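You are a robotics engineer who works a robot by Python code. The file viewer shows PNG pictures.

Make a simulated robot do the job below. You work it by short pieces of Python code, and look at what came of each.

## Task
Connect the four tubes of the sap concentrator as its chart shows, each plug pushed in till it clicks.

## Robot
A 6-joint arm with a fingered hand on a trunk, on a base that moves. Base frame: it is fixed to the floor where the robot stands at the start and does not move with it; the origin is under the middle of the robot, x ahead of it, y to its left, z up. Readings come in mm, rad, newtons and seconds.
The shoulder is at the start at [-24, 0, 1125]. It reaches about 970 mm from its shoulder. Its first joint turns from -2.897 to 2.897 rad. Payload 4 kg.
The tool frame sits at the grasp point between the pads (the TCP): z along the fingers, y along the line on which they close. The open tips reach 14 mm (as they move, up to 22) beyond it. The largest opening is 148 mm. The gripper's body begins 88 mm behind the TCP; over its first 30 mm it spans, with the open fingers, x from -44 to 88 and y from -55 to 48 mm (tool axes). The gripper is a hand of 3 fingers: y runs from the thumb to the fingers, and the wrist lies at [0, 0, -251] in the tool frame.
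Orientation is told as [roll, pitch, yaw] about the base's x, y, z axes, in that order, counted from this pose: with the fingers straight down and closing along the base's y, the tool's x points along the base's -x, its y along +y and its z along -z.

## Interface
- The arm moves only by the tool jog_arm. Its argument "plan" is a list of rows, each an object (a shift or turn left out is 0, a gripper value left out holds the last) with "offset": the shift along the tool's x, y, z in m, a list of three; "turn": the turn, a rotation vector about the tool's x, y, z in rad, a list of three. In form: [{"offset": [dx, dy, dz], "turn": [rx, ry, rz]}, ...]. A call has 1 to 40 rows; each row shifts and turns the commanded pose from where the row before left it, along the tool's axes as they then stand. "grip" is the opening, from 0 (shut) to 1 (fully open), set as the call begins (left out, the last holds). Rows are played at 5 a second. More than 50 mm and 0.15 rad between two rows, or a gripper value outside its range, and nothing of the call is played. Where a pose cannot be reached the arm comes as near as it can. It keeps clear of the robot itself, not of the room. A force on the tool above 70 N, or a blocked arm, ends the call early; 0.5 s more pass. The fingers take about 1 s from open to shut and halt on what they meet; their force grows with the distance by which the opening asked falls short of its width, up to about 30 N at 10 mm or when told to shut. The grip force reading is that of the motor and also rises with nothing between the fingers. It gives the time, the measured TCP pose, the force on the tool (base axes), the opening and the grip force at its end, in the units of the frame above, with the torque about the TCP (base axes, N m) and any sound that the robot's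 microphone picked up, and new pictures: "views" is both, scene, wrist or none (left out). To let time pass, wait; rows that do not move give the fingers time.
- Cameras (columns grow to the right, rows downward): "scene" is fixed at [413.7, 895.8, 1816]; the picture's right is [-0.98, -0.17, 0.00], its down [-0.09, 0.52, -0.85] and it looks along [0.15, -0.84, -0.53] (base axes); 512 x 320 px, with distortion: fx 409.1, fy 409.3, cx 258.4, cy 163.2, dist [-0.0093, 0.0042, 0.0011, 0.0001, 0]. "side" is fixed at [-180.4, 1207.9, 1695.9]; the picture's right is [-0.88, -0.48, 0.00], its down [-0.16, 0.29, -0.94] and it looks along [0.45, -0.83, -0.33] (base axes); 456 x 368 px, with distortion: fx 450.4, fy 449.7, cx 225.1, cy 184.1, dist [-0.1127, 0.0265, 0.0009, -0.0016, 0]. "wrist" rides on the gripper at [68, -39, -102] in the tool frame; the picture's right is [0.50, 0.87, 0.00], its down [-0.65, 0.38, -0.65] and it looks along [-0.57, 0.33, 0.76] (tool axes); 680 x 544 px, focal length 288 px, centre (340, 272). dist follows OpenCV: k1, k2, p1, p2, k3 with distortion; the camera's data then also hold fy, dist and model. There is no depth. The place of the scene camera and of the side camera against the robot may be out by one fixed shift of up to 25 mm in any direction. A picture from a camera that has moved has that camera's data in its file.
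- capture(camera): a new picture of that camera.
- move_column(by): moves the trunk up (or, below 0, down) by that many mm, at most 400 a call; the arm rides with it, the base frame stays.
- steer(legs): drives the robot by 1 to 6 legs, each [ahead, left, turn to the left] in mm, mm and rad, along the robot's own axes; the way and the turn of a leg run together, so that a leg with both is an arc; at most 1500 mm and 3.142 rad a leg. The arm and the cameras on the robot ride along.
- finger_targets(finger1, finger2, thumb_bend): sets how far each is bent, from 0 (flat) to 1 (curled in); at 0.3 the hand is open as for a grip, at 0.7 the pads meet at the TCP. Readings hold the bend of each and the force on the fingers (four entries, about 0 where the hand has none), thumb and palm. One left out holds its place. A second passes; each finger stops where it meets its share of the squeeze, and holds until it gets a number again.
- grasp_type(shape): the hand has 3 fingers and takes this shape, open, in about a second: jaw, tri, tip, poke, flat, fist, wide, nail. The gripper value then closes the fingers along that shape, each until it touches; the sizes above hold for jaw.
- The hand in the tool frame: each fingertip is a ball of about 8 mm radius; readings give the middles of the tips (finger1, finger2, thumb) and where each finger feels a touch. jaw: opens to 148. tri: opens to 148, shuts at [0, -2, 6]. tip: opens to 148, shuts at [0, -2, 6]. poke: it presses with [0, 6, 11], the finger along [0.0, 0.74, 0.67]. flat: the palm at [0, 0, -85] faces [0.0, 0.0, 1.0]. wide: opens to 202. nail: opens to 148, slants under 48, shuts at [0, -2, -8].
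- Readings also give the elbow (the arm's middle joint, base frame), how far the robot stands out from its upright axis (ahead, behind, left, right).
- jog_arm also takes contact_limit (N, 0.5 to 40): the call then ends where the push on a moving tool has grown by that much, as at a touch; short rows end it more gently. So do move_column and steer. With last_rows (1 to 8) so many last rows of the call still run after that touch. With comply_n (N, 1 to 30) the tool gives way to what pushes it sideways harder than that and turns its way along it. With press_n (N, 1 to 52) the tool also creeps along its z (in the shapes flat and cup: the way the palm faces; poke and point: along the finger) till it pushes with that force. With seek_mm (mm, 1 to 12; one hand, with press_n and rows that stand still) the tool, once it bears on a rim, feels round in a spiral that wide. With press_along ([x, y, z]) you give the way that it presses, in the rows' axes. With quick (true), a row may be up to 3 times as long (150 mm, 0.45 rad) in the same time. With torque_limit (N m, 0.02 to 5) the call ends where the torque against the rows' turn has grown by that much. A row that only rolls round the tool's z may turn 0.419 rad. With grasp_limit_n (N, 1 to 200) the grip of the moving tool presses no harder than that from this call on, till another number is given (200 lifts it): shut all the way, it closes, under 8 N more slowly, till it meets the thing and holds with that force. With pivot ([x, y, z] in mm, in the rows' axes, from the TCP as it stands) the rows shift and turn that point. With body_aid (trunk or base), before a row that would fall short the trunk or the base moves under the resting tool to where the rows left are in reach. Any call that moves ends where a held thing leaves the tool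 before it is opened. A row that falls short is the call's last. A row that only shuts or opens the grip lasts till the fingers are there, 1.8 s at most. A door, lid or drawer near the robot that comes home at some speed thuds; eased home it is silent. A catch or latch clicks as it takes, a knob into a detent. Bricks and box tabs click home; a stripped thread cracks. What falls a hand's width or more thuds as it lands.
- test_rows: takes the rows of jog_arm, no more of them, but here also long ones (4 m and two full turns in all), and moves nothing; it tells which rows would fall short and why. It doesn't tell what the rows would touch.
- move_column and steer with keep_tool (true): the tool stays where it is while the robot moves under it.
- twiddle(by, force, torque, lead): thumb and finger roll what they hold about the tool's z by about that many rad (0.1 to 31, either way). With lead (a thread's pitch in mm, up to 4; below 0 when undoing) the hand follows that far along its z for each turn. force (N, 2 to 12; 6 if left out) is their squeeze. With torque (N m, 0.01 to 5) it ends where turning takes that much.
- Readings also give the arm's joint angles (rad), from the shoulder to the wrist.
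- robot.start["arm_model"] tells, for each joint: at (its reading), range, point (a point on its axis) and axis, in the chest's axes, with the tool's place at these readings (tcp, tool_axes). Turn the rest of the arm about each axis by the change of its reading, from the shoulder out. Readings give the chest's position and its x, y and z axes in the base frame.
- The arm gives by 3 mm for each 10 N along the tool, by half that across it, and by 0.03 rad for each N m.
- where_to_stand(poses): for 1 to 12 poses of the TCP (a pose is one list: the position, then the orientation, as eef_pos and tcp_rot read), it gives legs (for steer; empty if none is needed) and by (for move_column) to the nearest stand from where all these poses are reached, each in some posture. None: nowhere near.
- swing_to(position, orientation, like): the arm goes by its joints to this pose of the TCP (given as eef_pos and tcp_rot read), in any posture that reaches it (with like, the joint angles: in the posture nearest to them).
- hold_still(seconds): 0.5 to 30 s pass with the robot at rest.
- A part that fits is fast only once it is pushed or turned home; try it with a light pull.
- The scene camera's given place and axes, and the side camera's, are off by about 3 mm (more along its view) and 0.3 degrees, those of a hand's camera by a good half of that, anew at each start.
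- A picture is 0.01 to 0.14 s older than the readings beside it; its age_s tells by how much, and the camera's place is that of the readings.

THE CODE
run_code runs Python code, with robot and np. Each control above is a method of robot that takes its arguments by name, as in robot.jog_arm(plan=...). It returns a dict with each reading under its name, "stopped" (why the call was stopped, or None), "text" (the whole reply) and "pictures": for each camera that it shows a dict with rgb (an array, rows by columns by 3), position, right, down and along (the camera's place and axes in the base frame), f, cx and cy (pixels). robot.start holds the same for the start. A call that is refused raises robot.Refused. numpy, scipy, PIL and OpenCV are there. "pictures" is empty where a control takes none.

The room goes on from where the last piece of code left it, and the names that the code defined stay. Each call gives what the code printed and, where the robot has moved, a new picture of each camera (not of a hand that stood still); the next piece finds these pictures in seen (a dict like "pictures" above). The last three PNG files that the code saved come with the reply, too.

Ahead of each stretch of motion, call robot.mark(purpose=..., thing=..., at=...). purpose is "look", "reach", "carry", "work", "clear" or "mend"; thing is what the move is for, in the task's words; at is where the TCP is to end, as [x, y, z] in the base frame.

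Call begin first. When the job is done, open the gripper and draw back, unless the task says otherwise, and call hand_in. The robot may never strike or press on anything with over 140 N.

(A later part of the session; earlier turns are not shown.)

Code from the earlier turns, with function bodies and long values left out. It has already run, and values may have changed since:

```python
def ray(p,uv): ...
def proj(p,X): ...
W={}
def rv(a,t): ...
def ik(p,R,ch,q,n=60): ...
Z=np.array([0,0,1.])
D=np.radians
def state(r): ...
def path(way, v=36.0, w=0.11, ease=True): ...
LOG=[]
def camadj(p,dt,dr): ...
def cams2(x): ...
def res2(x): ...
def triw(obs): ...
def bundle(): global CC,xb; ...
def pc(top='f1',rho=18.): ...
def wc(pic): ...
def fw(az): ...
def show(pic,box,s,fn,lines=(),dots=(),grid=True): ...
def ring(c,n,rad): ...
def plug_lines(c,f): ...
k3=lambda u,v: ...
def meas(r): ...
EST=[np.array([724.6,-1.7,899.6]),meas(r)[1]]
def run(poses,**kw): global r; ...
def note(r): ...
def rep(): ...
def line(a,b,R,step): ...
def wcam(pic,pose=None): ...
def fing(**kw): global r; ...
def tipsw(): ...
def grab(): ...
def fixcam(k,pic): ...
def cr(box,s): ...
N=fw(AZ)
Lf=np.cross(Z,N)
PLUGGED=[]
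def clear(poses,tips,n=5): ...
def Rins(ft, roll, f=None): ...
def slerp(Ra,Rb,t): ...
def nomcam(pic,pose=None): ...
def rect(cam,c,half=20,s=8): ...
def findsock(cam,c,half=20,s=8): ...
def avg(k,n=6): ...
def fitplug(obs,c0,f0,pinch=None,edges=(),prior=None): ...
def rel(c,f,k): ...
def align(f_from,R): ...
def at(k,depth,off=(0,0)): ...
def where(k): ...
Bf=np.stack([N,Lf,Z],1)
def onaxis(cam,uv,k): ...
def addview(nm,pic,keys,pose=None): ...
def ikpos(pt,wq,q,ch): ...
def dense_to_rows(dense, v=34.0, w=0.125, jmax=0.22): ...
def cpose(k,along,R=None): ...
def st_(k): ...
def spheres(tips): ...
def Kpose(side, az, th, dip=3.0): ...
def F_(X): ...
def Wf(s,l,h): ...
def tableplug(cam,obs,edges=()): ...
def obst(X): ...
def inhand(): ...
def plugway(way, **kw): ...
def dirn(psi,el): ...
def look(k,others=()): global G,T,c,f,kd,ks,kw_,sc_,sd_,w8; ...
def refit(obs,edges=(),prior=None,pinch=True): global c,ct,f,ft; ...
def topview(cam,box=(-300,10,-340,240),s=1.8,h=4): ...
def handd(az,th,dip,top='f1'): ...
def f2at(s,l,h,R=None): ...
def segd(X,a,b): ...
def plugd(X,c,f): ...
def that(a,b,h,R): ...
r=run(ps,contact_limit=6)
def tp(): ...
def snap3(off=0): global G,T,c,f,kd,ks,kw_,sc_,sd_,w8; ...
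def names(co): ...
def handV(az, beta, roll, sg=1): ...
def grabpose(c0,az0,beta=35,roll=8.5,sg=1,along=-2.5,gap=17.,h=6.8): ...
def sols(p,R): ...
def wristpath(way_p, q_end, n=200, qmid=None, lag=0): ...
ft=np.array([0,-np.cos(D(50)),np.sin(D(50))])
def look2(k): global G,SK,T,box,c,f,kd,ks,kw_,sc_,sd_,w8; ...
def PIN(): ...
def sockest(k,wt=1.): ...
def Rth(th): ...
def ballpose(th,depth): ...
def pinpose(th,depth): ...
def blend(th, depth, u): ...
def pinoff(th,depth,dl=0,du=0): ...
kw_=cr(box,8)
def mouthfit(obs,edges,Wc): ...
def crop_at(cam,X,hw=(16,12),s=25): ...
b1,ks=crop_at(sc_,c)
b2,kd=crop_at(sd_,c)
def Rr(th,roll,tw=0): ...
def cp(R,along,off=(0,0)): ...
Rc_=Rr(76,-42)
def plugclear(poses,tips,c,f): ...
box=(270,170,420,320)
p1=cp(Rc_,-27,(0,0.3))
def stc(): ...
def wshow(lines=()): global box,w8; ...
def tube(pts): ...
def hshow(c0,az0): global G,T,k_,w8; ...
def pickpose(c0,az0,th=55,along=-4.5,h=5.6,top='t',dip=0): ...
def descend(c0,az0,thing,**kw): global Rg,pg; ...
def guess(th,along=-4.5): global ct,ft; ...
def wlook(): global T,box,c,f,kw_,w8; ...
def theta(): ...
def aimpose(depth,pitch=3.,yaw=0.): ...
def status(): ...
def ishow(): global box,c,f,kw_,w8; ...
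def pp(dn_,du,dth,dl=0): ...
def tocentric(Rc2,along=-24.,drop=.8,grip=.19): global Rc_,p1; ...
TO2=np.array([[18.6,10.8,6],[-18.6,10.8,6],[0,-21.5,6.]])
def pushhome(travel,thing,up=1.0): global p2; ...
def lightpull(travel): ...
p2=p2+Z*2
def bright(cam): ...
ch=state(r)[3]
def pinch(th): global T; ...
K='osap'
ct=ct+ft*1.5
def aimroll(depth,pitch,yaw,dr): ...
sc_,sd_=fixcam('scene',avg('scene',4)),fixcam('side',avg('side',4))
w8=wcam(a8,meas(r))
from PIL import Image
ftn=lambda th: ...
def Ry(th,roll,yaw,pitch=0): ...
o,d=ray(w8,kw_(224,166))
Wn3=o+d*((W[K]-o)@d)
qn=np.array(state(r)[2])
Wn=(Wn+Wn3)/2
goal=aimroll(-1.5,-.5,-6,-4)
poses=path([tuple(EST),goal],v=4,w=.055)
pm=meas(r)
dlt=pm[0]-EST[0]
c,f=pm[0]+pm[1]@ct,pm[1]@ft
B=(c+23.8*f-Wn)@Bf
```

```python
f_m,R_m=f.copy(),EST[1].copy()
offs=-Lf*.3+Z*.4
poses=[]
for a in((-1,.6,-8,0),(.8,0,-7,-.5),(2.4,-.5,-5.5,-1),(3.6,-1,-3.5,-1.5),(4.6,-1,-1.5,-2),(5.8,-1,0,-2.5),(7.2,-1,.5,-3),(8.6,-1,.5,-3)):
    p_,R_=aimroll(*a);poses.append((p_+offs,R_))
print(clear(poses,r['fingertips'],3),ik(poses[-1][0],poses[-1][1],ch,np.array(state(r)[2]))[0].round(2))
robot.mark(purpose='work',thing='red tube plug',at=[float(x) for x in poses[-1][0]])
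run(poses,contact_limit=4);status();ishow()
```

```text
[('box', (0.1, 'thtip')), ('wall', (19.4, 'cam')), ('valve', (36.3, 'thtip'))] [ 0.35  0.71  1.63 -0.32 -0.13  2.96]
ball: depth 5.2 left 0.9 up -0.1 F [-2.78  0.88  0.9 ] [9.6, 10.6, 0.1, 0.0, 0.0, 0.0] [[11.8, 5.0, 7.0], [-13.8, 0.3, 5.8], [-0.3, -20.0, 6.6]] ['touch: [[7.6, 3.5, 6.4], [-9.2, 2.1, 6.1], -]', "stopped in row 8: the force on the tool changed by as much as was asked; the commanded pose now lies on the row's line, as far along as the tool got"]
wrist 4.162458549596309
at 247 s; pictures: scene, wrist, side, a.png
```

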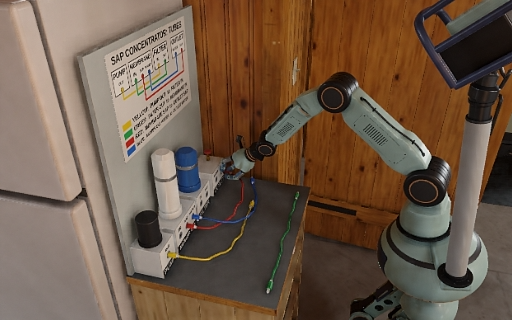

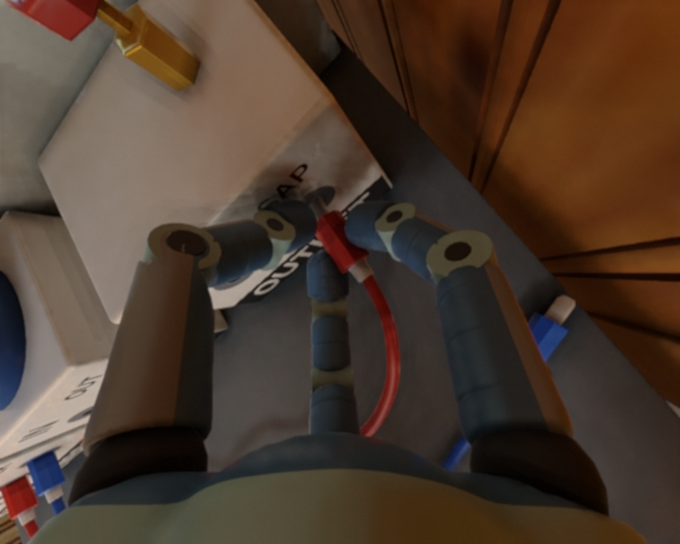

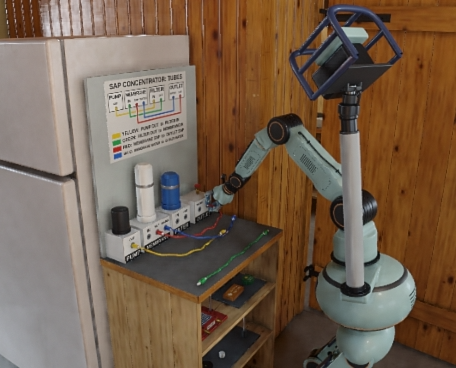

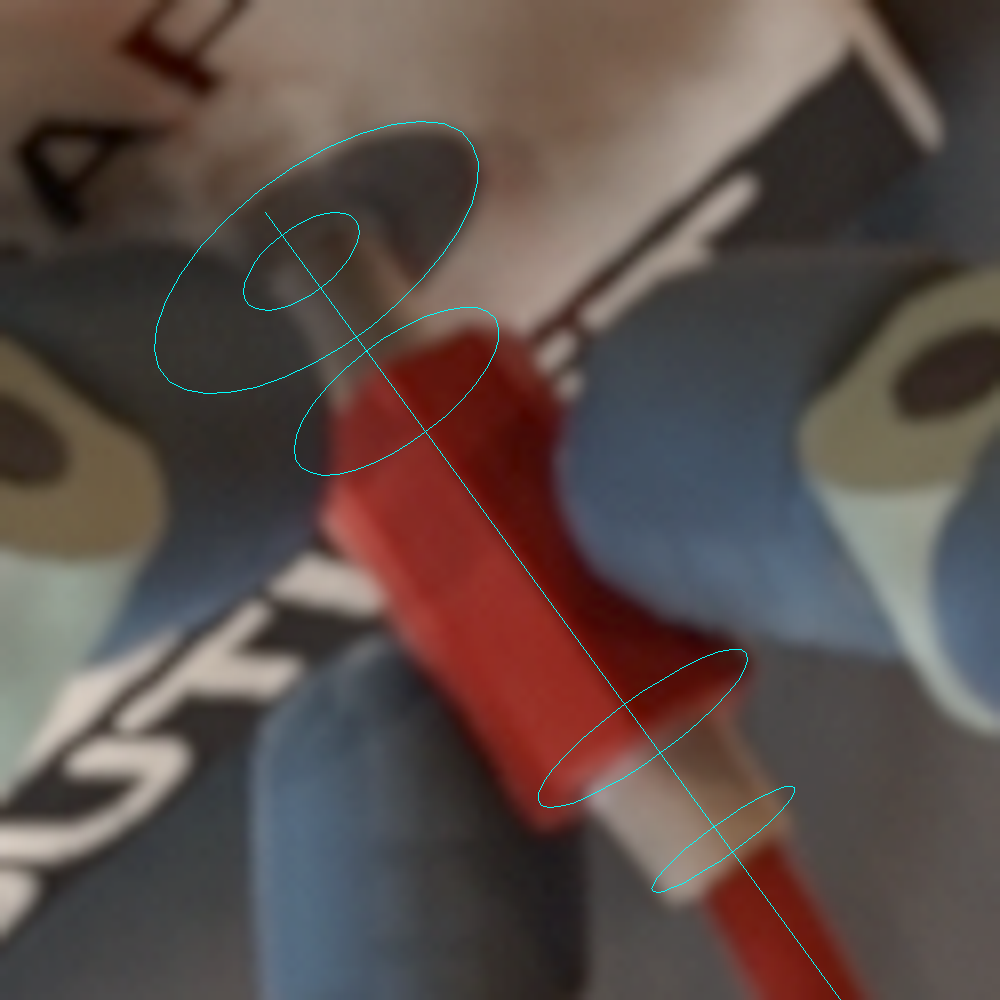

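```python
sc_,sd_=fixcam('scene',avg('scene',3)),fixcam('side',avg('side',3));out=[]
c,f=mouthfit([(w8,kw_(420,400),'front',1.5),(w8,kw_(645,748),'rear',1.),(w8,kw_(735,855),'collar',1.)],[(w8,kw_(322,520),7.7),(w8,kw_(535,825),7.7),(w8,kw_(752,660),7.7),(w8,kw_(525,345),7.7)],Wn)
pm,Rm=meas(r);print('pinch',((pm+Rm@np.mean(r['fingertips'][:2],0)-Wn)@Bf).round(1),'hand-plug dir',np.degrees(np.arcsin((Rm@ft)@Lf)),np.degrees(np.arcsin((Rm@ft)[2])),np.round(state(r)[2],2))
for cam,fn in((sc_,'b.png'),(sd_,'c.png')):
    u,v=proj(cam,c+f*5)[0].round().astype(int);b=(u-14,v-10,u+14,v+10);out.append(cr(b,25));show(cam,b,25,fn,plug_lines(c,f)+[ring(Wn,N,12)])
ks,kd=out
```

```text
scene 0.795843505859375
side 0.8133104500381388
[-0.44  0.11 -4.34  0.59  0.15  0.11] [1.08 1.53 6.   0.3  0.57 0.18] [-1.03  0.49  0.2  -0.33 -0.8   0.87  1.03 -0.01 -0.49 -0.02  0.98  0.25  0.42]
pinch [-28.7   1.8   0.4] hand-plug dir 0.33806260977978125 -1.2679124578008012 [ 0.35  0.71  1.64 -0.35 -0.12  2.99]
at 247 s; pictures: b.png, c.png
```

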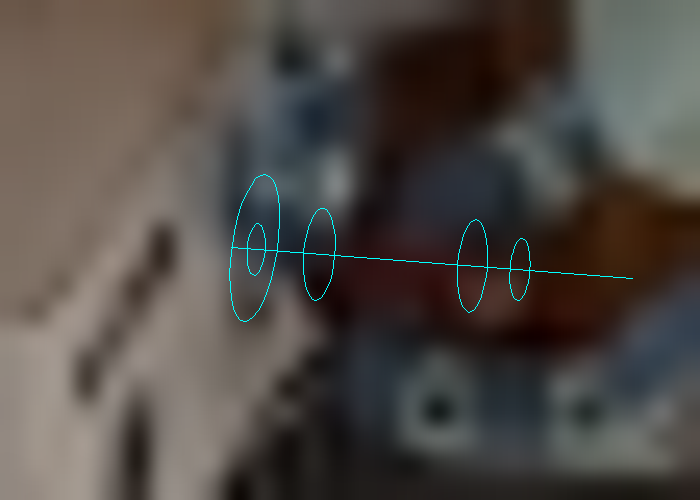

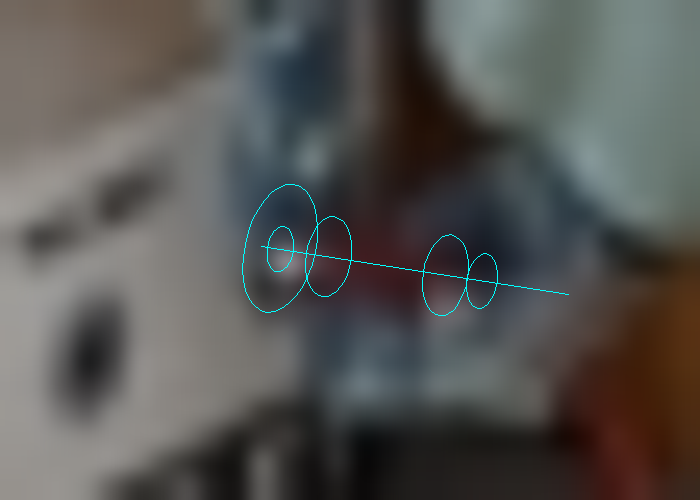

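```python
robot.mark(purpose='work',thing='red tube plug',at=[float(x) for x in meas(r)[0]])
r=robot.hold_still(seconds=.8);LOG.append(r);print(np.array(r['wrist_force'])@Bf,np.array(r['moment'])@Bf);print(r['text'])
```

```text
[-1.7   1.17 -0.4 ] [ 0.01  0.03 -0.02]
clock: 248.1
eef_pos: [786.8, -434.2, 925.5]
tcp_rot: [-0.717, 0.356, 1.619]
wrist_force: [-1.6, 1.3, -0.4]
mean force: [-1.39, 1.32, -0.14]
moment: [0.01, 0.03, -0.02]
finger_gap: 13.2
grip_force: 10.7
shape: fingers
bend: [0.67, 0.67, 0.63]
finger forces: [9.0, 10.9, 0.0, 0.0, 0.0, 0.0]
fingertips: [[11.8, 5.0, 7.0], [-13.8, 0.3, 5.8], [-0.3, -20.0, 6.6]]
touch: [[7.1, 3.9, 6.7], [-7.9, 1.5, 5.6], -]
joint angles: [0.349, 0.707, 0.0, 1.639, -0.356, -0.124, 3.002]
elbow: [394.0, -283.3, 1349.6]
trunk travel left (down, up): [-275.0, 42.0]
robot x, y, heading: [130.5, -190.2, 0.001]
stands out: [686.0, 278.0, 360.0, 295.0]
chest position: [75.1, -190.0, 1127.8]
chest axes: [[0.9912, 0.0, -0.1321], [-0.0001, 1.0, -0.0002], [0.1321, 0.0002, 0.9912]]
at 248 s; pictures: scene, wrist, side
```

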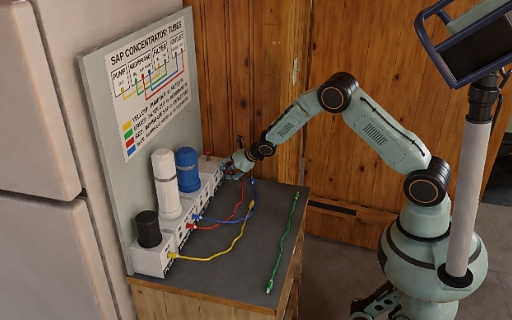

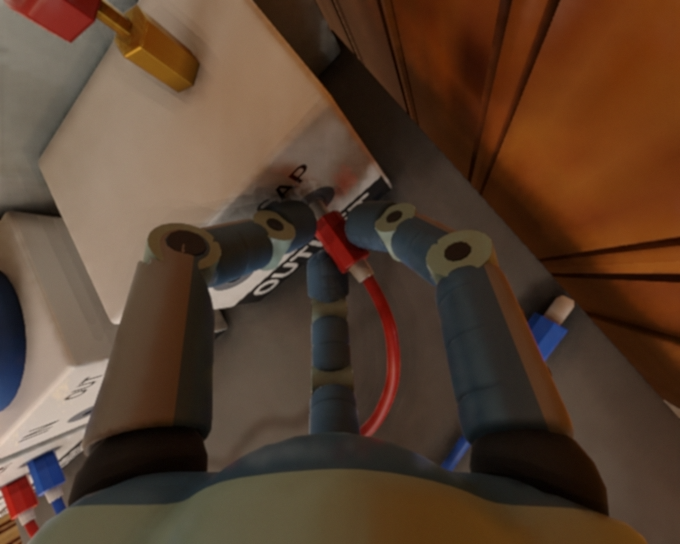

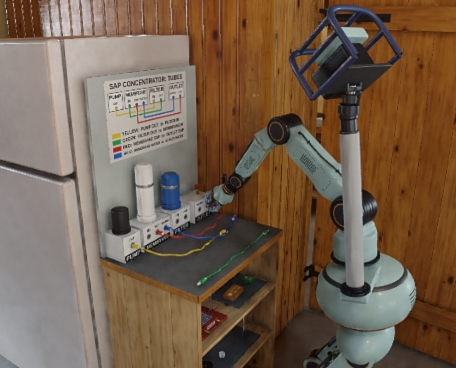

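```python
EST[:]=meas(r);pa,Ra=EST;Pt=np.mean(r['fingertips'][:2],0);P0=pa+Ra@Pt
sgn=1 if (rv(Ra[:,0],.1)@Ra)[2,2]>Ra[2,2] else -1
def pp2(dn_,du,dth,dl=0,dr=0):
    R=rv(N,D(dr))@rv(Ra[:,0],D(dth)*sgn)@Ra;return P0+N*dn_+Z*du+Lf*dl-R@Pt,R
poses=[pp2(*a) for a in((.6,.1,1.5,-.2,-1),(1.5,.3,3,-.5,-2),(2.6,.5,4.5,-.7,-2.5),(3.8,.6,5.5,-.8,-3),(5,.6,6,-.8,-3),(6,.6,6.3,-.8,-3))]
qn=np.array(state(r)[2])
for p_ in poses:
    qn=ik(p_[0],p_[1],ch,qn)[0];print(qn.round(2),clear([p_],r['fingertips'],2))
robot.mark(purpose='work',thing='red tube plug',at=[float(x) for x in poses[-1][0]])
run(poses,contact_limit=4);stc();ishow()
pm,Rm=meas(r);print('pinch',((pm+Rm@np.mean(r['fingertips'][:2],0)-Wn)@Bf).round(1))
```

```text
[ 0.35  0.71  1.66 -0.27 -0.17  2.9 ] [('box', (3.3, 'thtip')), ('wall', (21.7, 'cam'))]
[ 0.35  0.71  1.67 -0.22 -0.21  2.84] [('box', (2.8, 'thtip')), ('wall', (23.0, 'cam'))]
[ 0.35  0.72  1.68 -0.23 -0.25  2.84] [('box', (2.1, 'thtip')), ('wall', (22.8, 'f1pip'))]
[ 0.36  0.72  1.69 -0.22 -0.28  2.83] [('box', (1.2, 'thtip')), ('wall', (22.6, 'f1pip'))]
[ 0.36  0.72  1.69 -0.23 -0.29  2.84] [('box', (0.1, 'thtip')), ('wall', (22.3, 'f1pip'))]
[ 0.36  0.72  1.69 -0.24 -0.3   2.84] [('box', (-0.8, 'thtip')), ('wall', (22.1, 'f1pip'))]
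tips at [-26.8   1.3   2. ] F [-3.06  1.97 -0.7 ] [9.4, 11.1, 0.1, 0.1, 0.0, 0.0] [[11.8, 5.0, 7.0], [-13.8, 0.3, 5.8], [-0.3, -20.0, 6.6]] ['touch: [[7.5, 3.2, 6.8], [-8.8, 2.0, 6.1], -]', "stopped in row 5: the force on the tool changed by as much as was asked; the commanded pose now lies on the row's line, as far along as the tool got"]
wrist 2.6637498197808536
pinch [-28.4   1.1  -0.4]
at 250 s; pictures: scene, wrist, side, a.png
```

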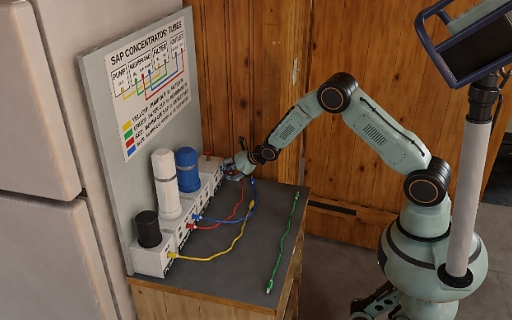

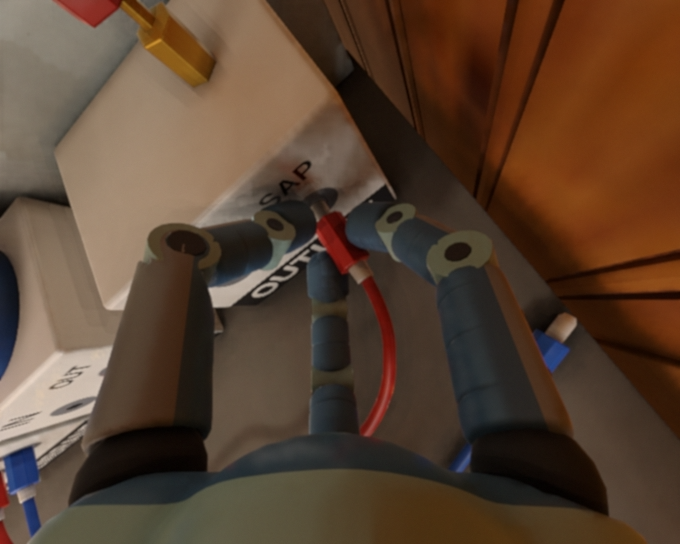

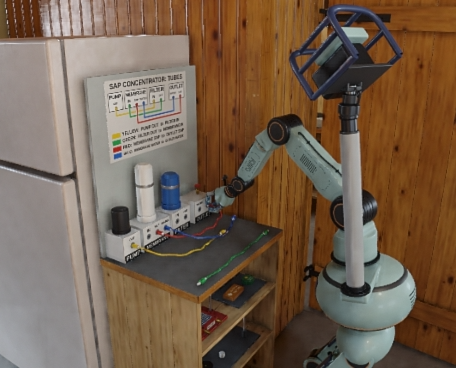

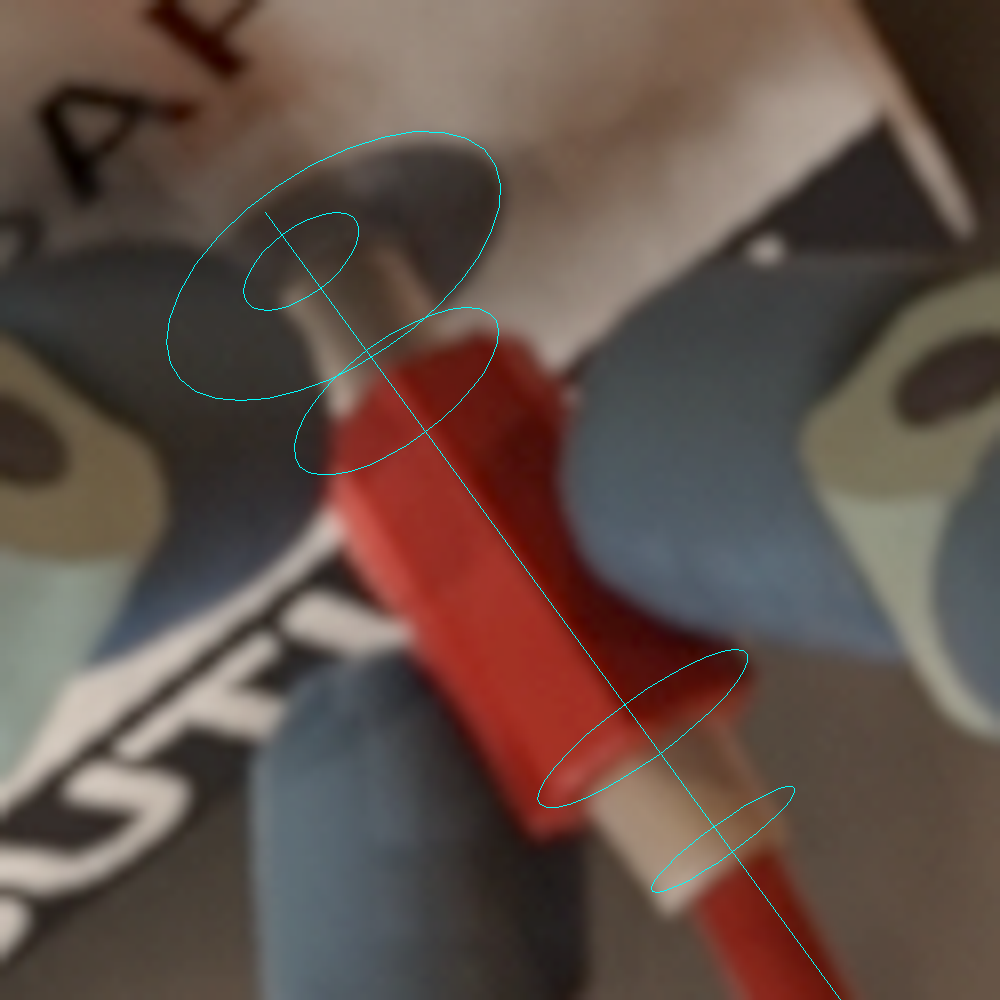

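```python
a8=avg('wrist',8);im=a8['rgb'].astype(float);wz=wcam(a8,meas(r))
b=(295,180,340,225);sub=im[b[1]:b[3],b[0]:b[2]];lo,hi=np.percentile(sub,2),np.percentile(sub,80)
wz['rgb']=np.clip((im-lo*.8)/(hi-lo*.8),0,1)**.8*255;wz['rgb']=wz['rgb'].astype(np.uint8)
kz=cr(b,22);show(wz,b,22,'a.png');show(wz,b,22,'b.png',[ring(Wn,N,11.5),ring(Wn,N,4.2),ring(Wn-N*10.8,N,4.2),ring(Wn-N*10.8,N,7.7),np.array([Wn,Wn+Z*11.5]),np.array([Wn,Wn+Lf*6])])
print((wz['position']-Wn)@Bf)
```

```text
wrist 7.638798478950403
[-73.05 -25.63 125.29]
at 250 s; pictures: a.png, b.png
```

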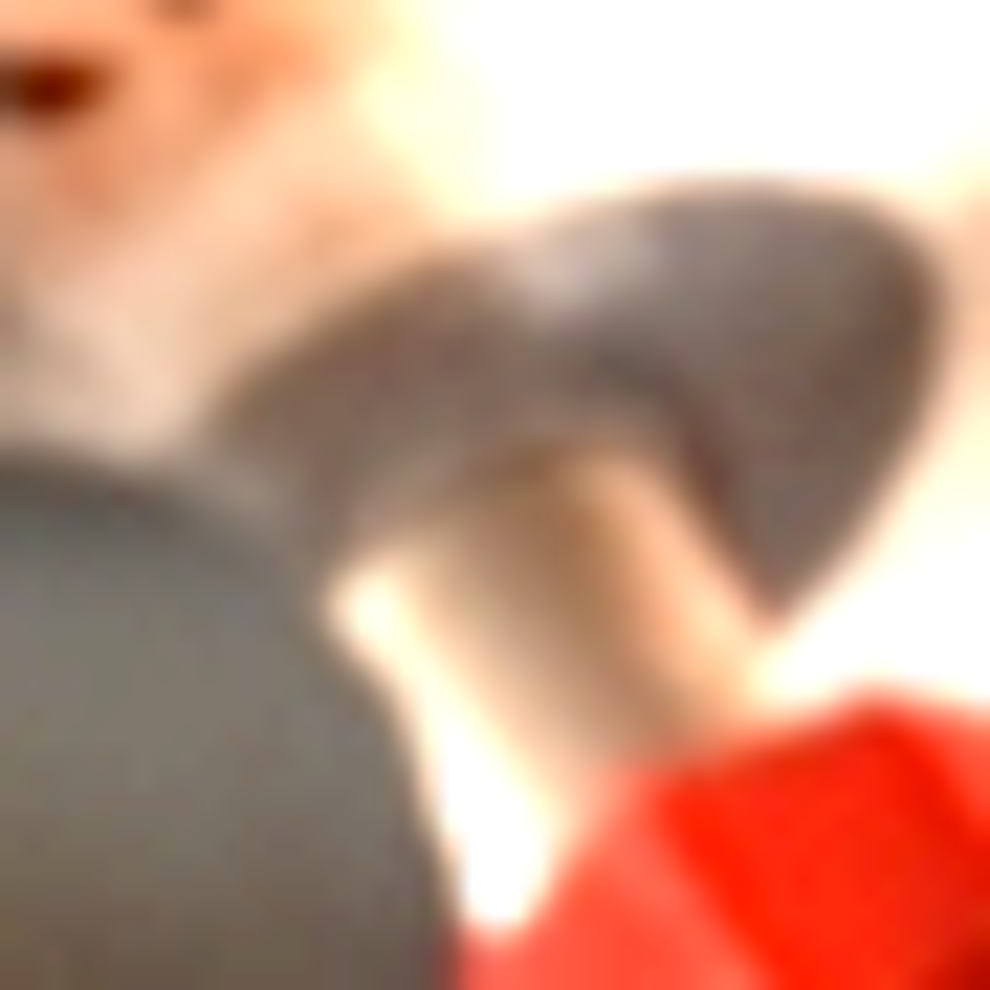

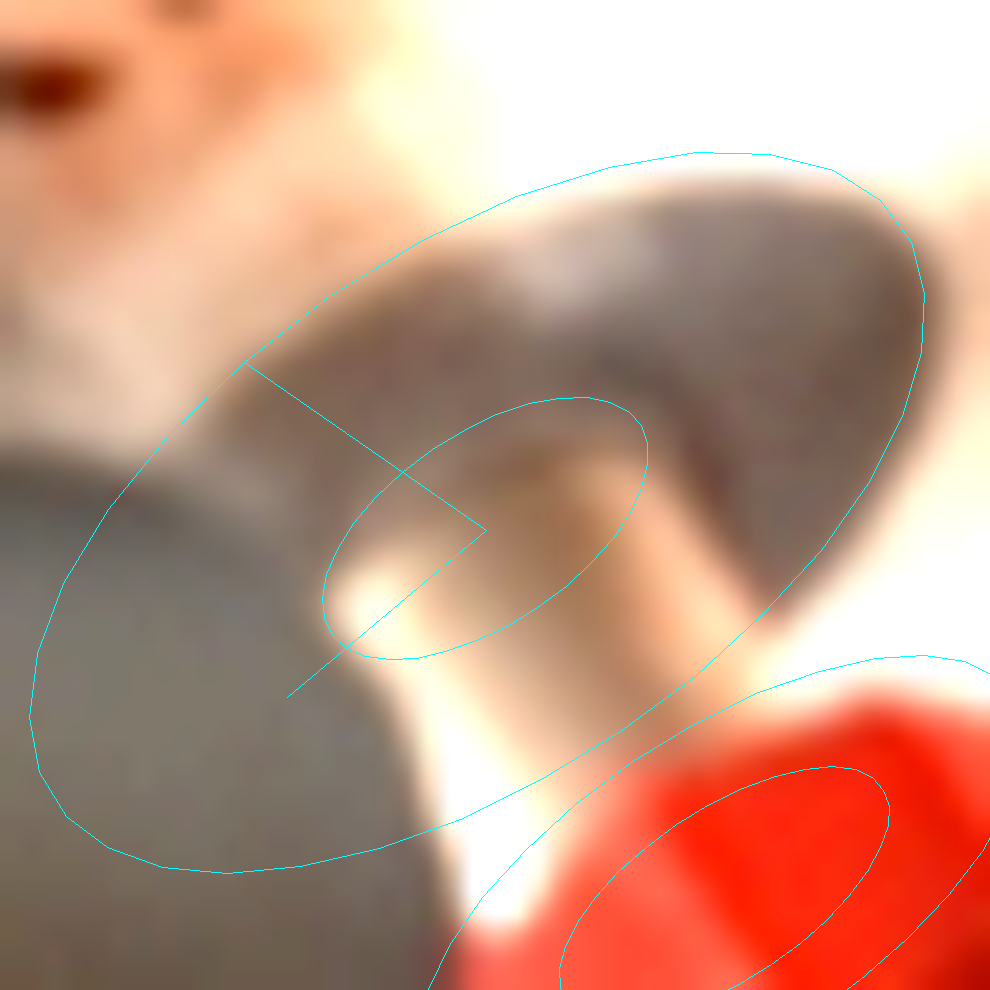

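```python
EST[:]=meas(r);pa,Ra=EST;Pt=np.mean(r['fingertips'][:2],0);P0=pa+Ra@Pt
def pp3(dn_,du,dth,dl=0,dr=0,dy=0):
    R=rv(Z,D(dy))@rv(N,D(dr))@rv(Ra[:,0],D(dth)*sgn)@Ra;return P0+N*dn_+Z*du+Lf*dl-R@Pt,R
poses=[pp3(*a) for a in((.3,.3,1.5,-.4,-.5,.8),(1,.7,3,-.8,-1,1.6),(2,1,4.5,-1,-1.5,2.2),(3.2,1.2,5.5,-1,-2,2.5),(4.4,1.2,6,-1,-2,2.5),(5.6,1.2,6,-1,-2,2.5),(6.8,1.2,6,-1,-2,2.5))]
qn=np.array(state(r)[2])
for p_ in poses:
    qn=ik(p_[0],p_[1],ch,qn)[0]
print(qn.round(2),clear([p_],r['fingertips'],2))
robot.mark(purpose='work',thing='red tube plug',at=[float(x) for x in poses[-1][0]])
run(poses,contact_limit=5.5);stc();ishow()
pm,Rm=meas(r);print('pinch',((pm+Rm@np.mean(r['fingertips'][:2],0)-Wn)@Bf).round(1))
```

```text
[ 0.39  0.74  1.72 -0.37 -0.44  2.89] [('box', (-0.2, 'thtip')), ('wall', (18.5, 'f1pip'))]
tips at [-22.6   0.9   5.3] F [-7.61  2.41  0.6 ] [9.9, 11.6, 0.1, 0.1, 0.6, 0.0] [[11.6, 6.0, 6.6], [-14.2, 2.4, 7.8], [-0.3, -20.0, 6.6]] ['touch: [[5.5, 5.1, 6.9], [-9.6, 2.9, 6.5], [4.7, -22.2, 15.0]]']
wrist 2.997289504036909
pinch [-24.1   0.    1.1]
at 251 s; pictures: scene, wrist, side, a.png
```

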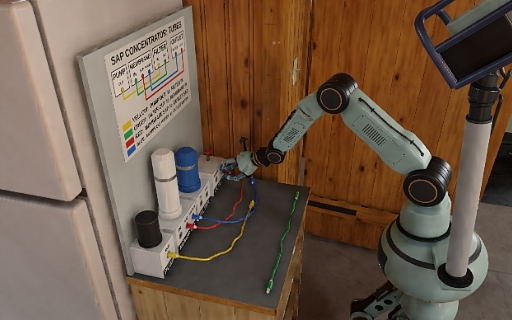

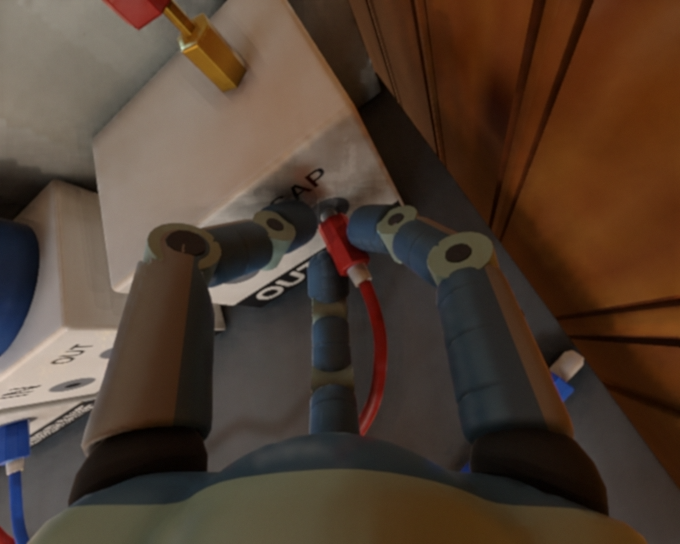

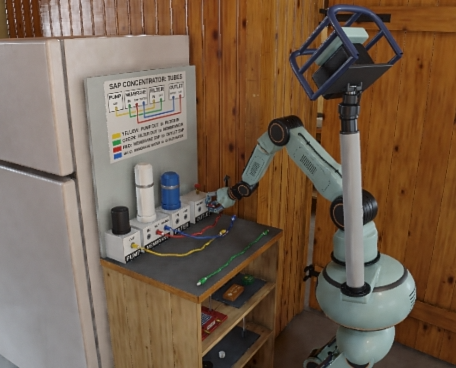

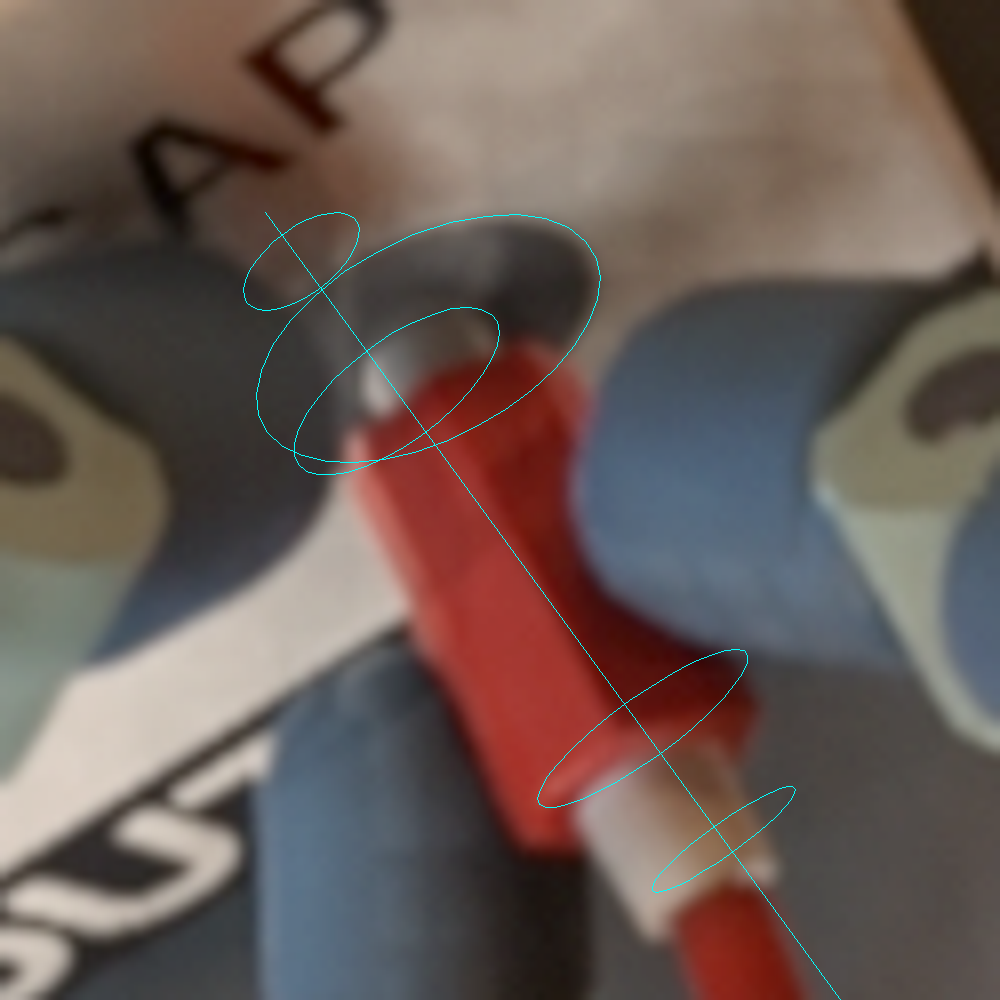

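```python
c,f=mouthfit([(w8,kw_(455,420),'front',1.5),(w8,kw_(645,780),'rear',1.),(w8,kw_(715,905),'collar',1.)],[(w8,kw_(345,470),7.7),(w8,kw_(520,848),7.7),(w8,kw_(760,710),7.7),(w8,kw_(585,385),7.7)],Wn)
EST[:]=[poses[-1][0],poses[-1][1]]
qn=np.array(state(r)[2])
for th_,ro in((76,-27),(74,-27),(76,-30)):
    ps=tocentric(Rr(th_,ro),along=-24.5);q_=qn.copy()
    for p_ in ps: q_=ik(p_[0],p_[1],ch,q_)[0]
    TC=[[11.5,6.5,5.5],[-11.5,6.5,5.5],[0,-11,5]]
    print(th_,ro,q_.round(2),clear(ps,TO2,4),plugclear(ps,TO2,Wn-N*19.5,N),clear([(ps[-1][0]+N*7+Z*2,ps[-1][1])],TC,4))
print(TO2)
```

```text
[4.16 0.03 0.98 0.38 0.32 0.21] [1.19 1.33 5.31 0.29 0.58 0.17] [ 0.94  0.89 -0.19  0.2  -1.26 -0.22 -0.04  1.07  0.2  -0.21  0.64  0.53  0.85]
76 -27 [ 0.41  0.9   1.8  -0.26 -1.05  2.79] [('box', (3.3, 'thtip')), ('table', (11.8, 'f2pip')), ('wall', (14.2, 'f1pip')), ('tube blue', (29.9, 'f2palm'))] [np.float64(2.8), np.float64(3.7), np.float64(4.9), np.float64(5.0), np.float64(4.8), np.float64(5.0)] [('box', (7.0, 'thtip')), ('table', (17.0, 'f2pip')), ('wall', (17.3, 'f1pip')), ('tube blue', (33.6, 'f2palm'))]
74 -27 [ 0.4   0.88  1.8  -0.24 -1.01  2.79] [('box', (3.2, 'thtip')), ('table', (13.4, 'f2pip')), ('wall', (15.0, 'f1pip')), ('tube blue', (33.4, 'f2palm'))] [np.float64(2.8), np.float64(3.7), np.float64(4.9), np.float64(4.8), np.float64(4.6), np.float64(4.8)] [('box', (6.6, 'thtip')), ('wall', (18.1, 'f1pip')), ('table', (18.5, 'f2pip')), ('tube blue', (37.2, 'f2palm'))]
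76 -30 [ 0.41  0.9   1.8  -0.24 -1.06  2.73] [('box', (3.3, 'thtip')), ('table', (10.1, 'f2pip')), ('wall', (14.7, 'f1pip')), ('tube blue', (28.3, 'f2palm'))] [np.float64(2.7), np.float64(3.7), np.float64(4.9), np.float64(5.0), np.float64(4.8), np.float64(5.0)] [('box', (7.0, 'thtip')), ('table', (15.3, 'f2pip')), ('wall', (17.8, 'f1pip')), ('tube blue', (32.1, 'f2palm'))]
[[ 18.6  10.8   6. ]
 [-18.6  10.8   6. ]
 [  0.  -21.5   6. ]]
at 251 s; pictures: none, as the robot has not moved
```

```python
poses=tocentric(Rr(76,-27),along=-24.5)
robot.mark(purpose='reach',thing='red tube plug',at=[float(x) for x in p1])
run(poses,grip=.19);stc();wshow(plug_lines(Wn-N*19.6,N))
```

```text
tips at [-23.9   0.1   0.4] F [0.75 0.66 1.4 ] [0.0, 0.0, 0.0, 0.0, 0.0, 0.0] [[19.5, 10.4, 6.6], [-18.4, 14.5, 5.8], [0.3, -21.9, 6.2]] []
wrist 1.153950403690888
at 253 s; pictures: scene, wrist, side, a.png
```

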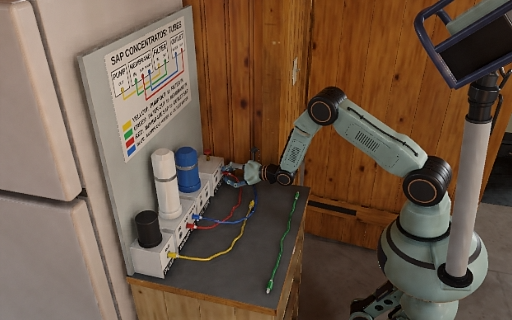

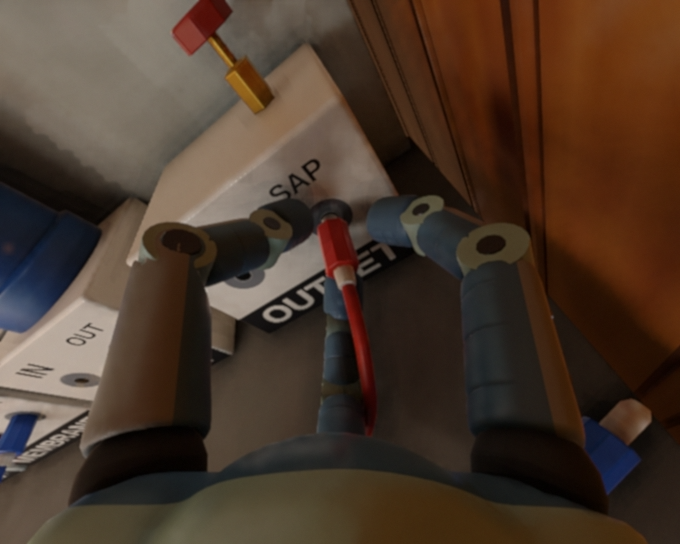

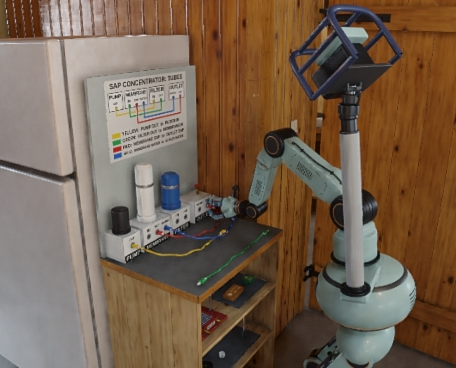

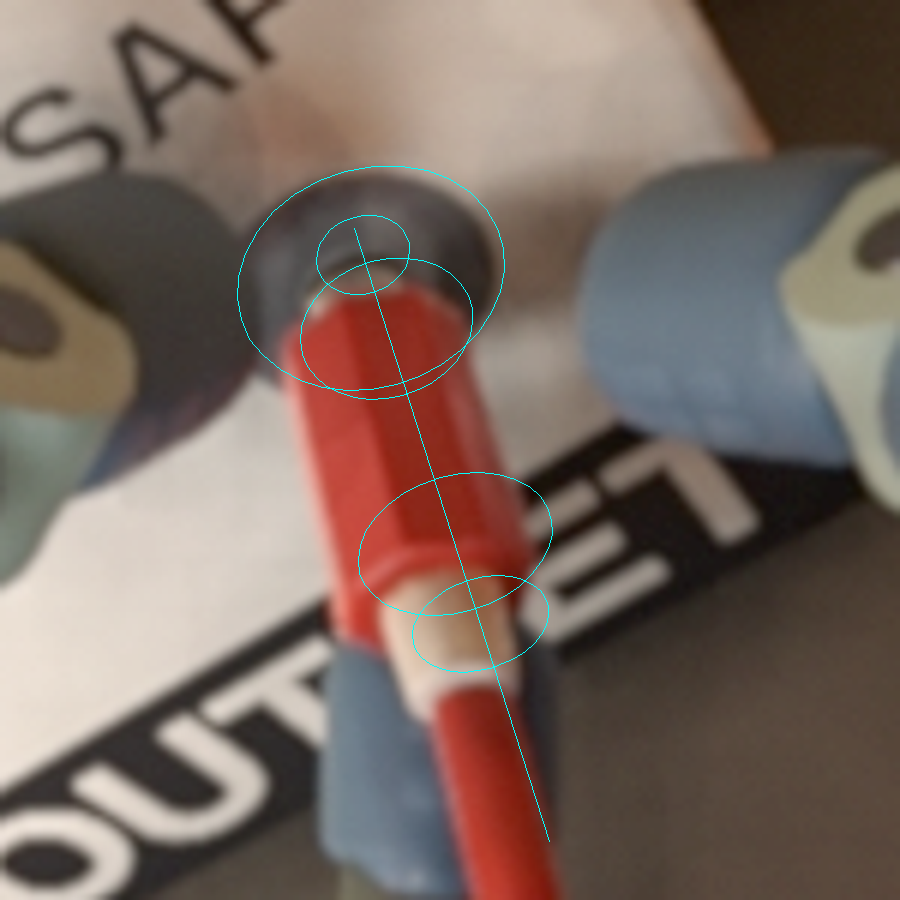

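```python
ok=pushhome(6.8,'red tube plug',up=1.8);print(ok);wshow(plug_lines(Wn-N*13,N))
```

```text
tips at [-22.8  -1.5   2.1] F [ 0.83 -0.34 -0.2 ] [15.3, 17.9, 0.0, 0.0, 16.9, 0.0] [[9.0, 5.7, 5.1], [-13.9, 8.1, 5.9], [0.0, -12.4, 5.5]] ['touch: [[3.8, 3.7, 4.8], [-10.3, 5.4, 5.0], [-0.9, -6.8, 5.9]]']
tips at [-20.3   0.7   4. ] F [-19.78   0.25   3.7 ] [29.2, 30.9, 0.0, 0.1, 32.4, 0.1] [[9.0, 5.7, 5.1], [-14.3, 8.7, 6.3], [-0.4, -9.8, 3.5]] ['touch: [[4.0, 4.5, 5.1], [-10.6, 8.2, 5.4], [-0.7, -5.5, 4.4]]']
False
wrist 2.3439374279123415
at 256 s; pictures: scene, wrist, side, a.png
```

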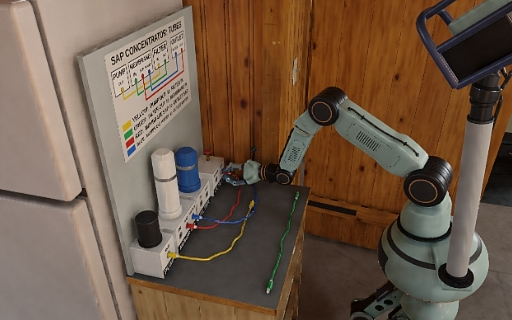

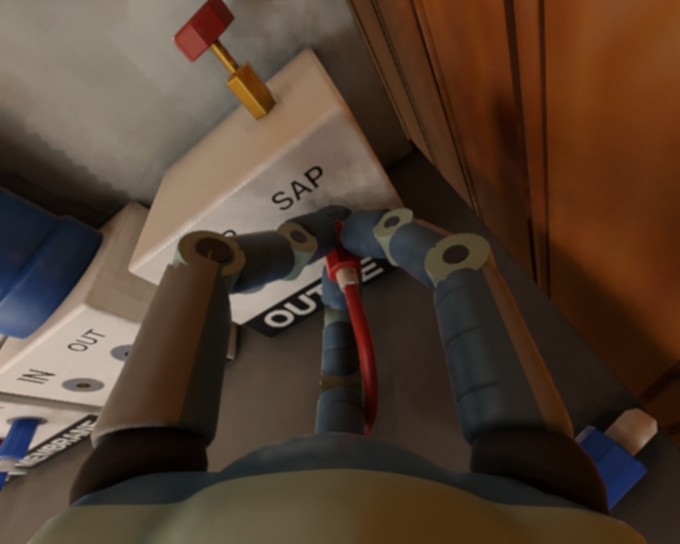

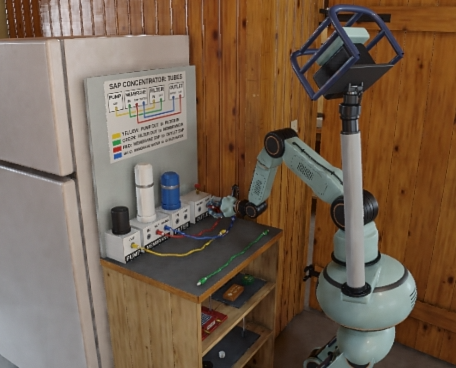

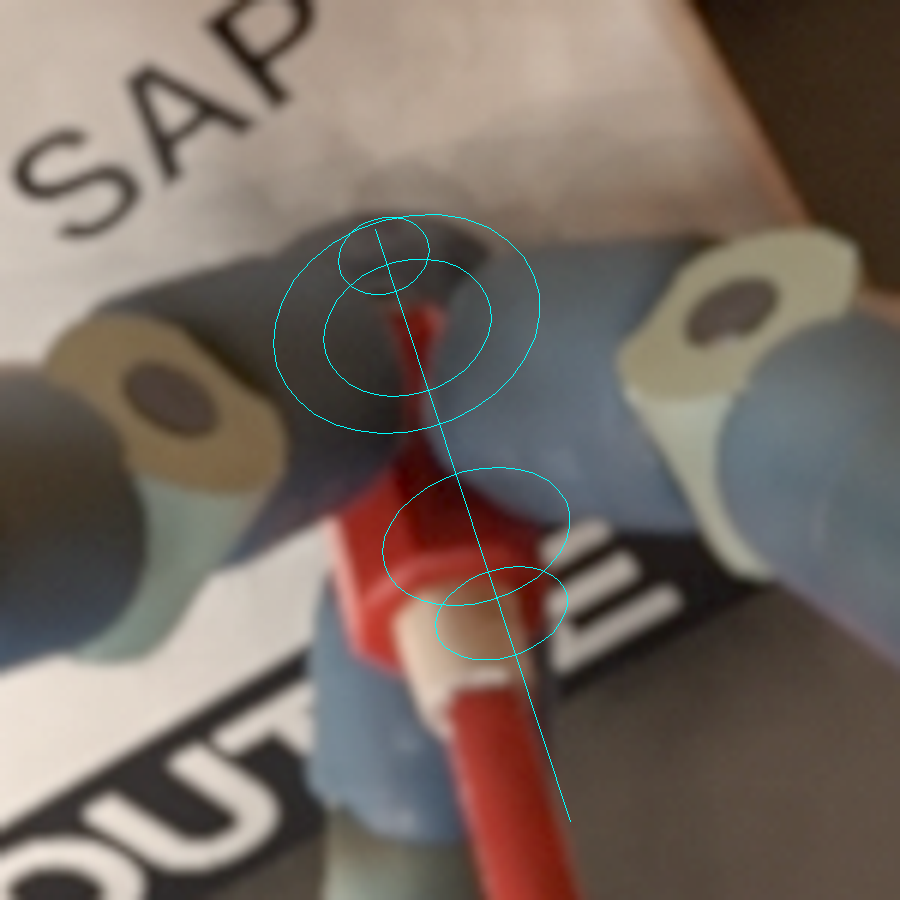

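```python
tr=6.8+6.5
EST[:]=[p2+N*tr,Rc_]
robot.mark(purpose='work',thing='red tube plug',at=[float(x) for x in p2+N*(tr+3)+Z*2.5])
run([(p2+N*(tr+a)+Z*b,Rc_) for a,b in((0,1.2),(.3,2.5),(1.5,2.8),(3,2.8))],contact_limit=10);stc();wshow(plug_lines(Wn-N*13,N))
```

```text
tips at [-15.   -0.8   5.2] F [-14.64  -1.35  -0.7 ] [29.0, 32.7, 0.0, 0.1, 28.4, 0.0] [[9.0, 5.7, 5.1], [-13.2, 9.7, 5.8], [0.3, -9.9, 4.5]] ['touch: [[3.8, 4.6, 4.9], [-9.9, 8.1, 4.7], [-0.9, -4.8, 5.2]]', 'heard: snap']
wrist 6.80327097750865
at 257 s; pictures: scene, wrist, side, a.png
```

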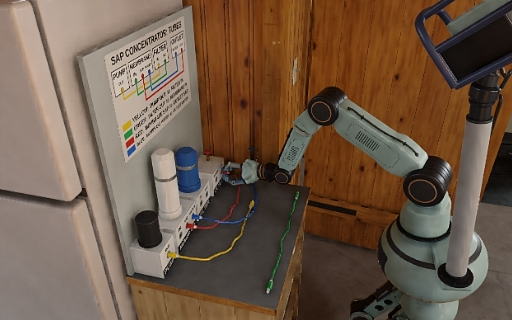

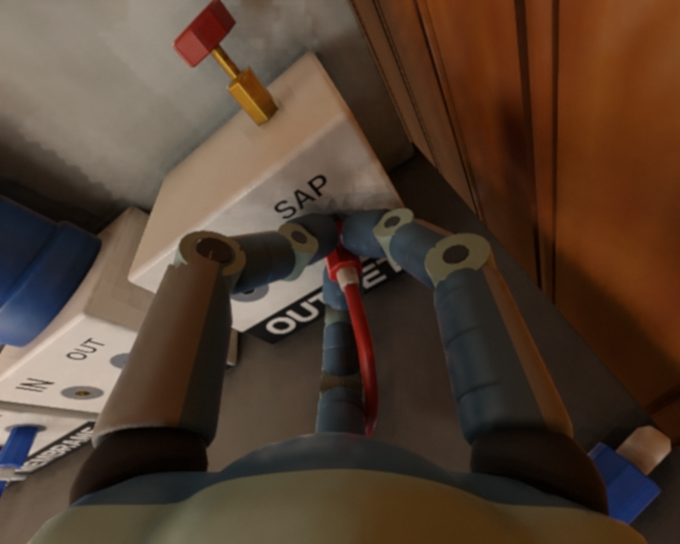

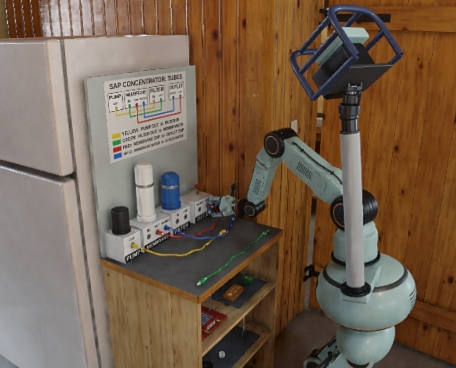

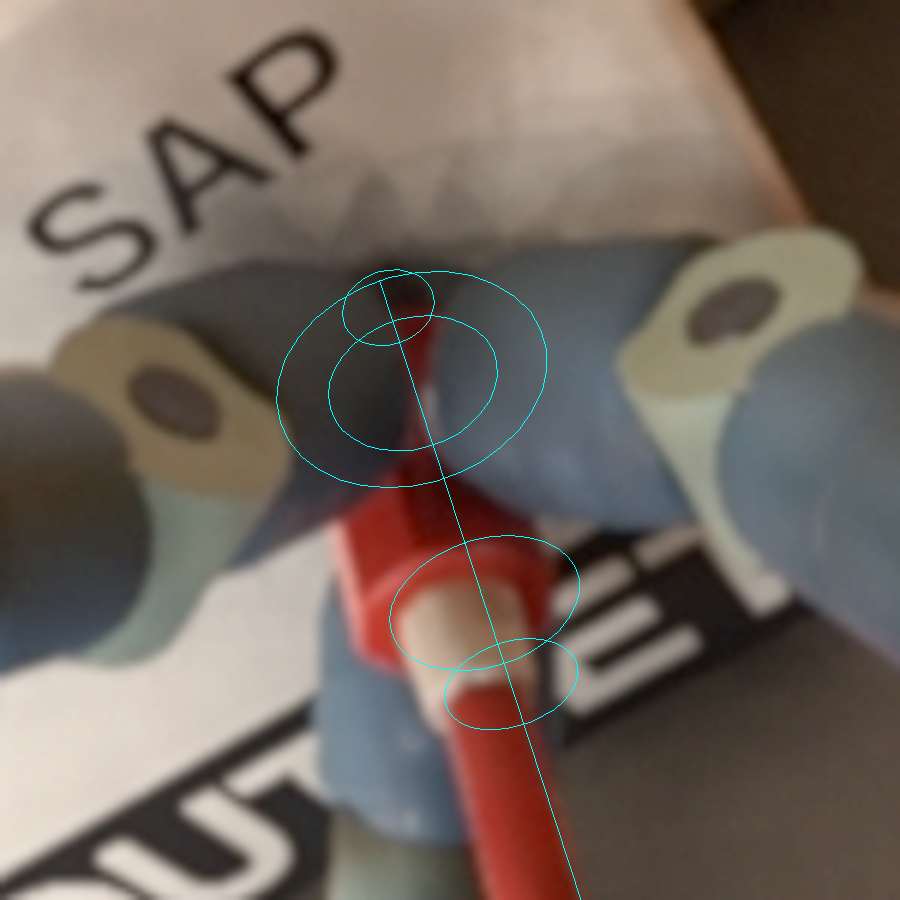

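```python
EST[:]=[p2+N*(tr+3)+Z*2.8,Rc_];p2=p2+Z*2.0
robot.mark(purpose='work',thing='red tube plug',at=[float(x) for x in p2+N*7.8])
lightpull(9.3);PLUGGED.append('osap')
sc_,sd_=fixcam('scene',avg('scene',4)),fixcam('side',avg('side',4))
Image.fromarray(topview(sc_,(-260,10,-380,240),1.7)).save('a.png');Image.fromarray(topview(sd_,(-260,10,-380,240),1.7)).save('b.png')
show(sc_,(150,160,290,280),7,'c.png')
```

```text
tips at [-16.4  -0.1   3.9] F [ 0.89 -2.34  0.5 ] [27.3, 30.9, 0.1, 0.1, 28.2, 0.0] [[9.0, 5.7, 5.1], [-13.3, 9.6, 5.9], [0.1, -10.7, 3.7]] ['touch: [[5.7, 4.3, 5.0], [-9.8, 6.0, 4.7], [-0.8, -5.1, 5.0]]']
scene 0.7994038899739583
side 0.8116974955504703
at 258 s; pictures: scene, wrist, side, a.png, b.png, c.png
```

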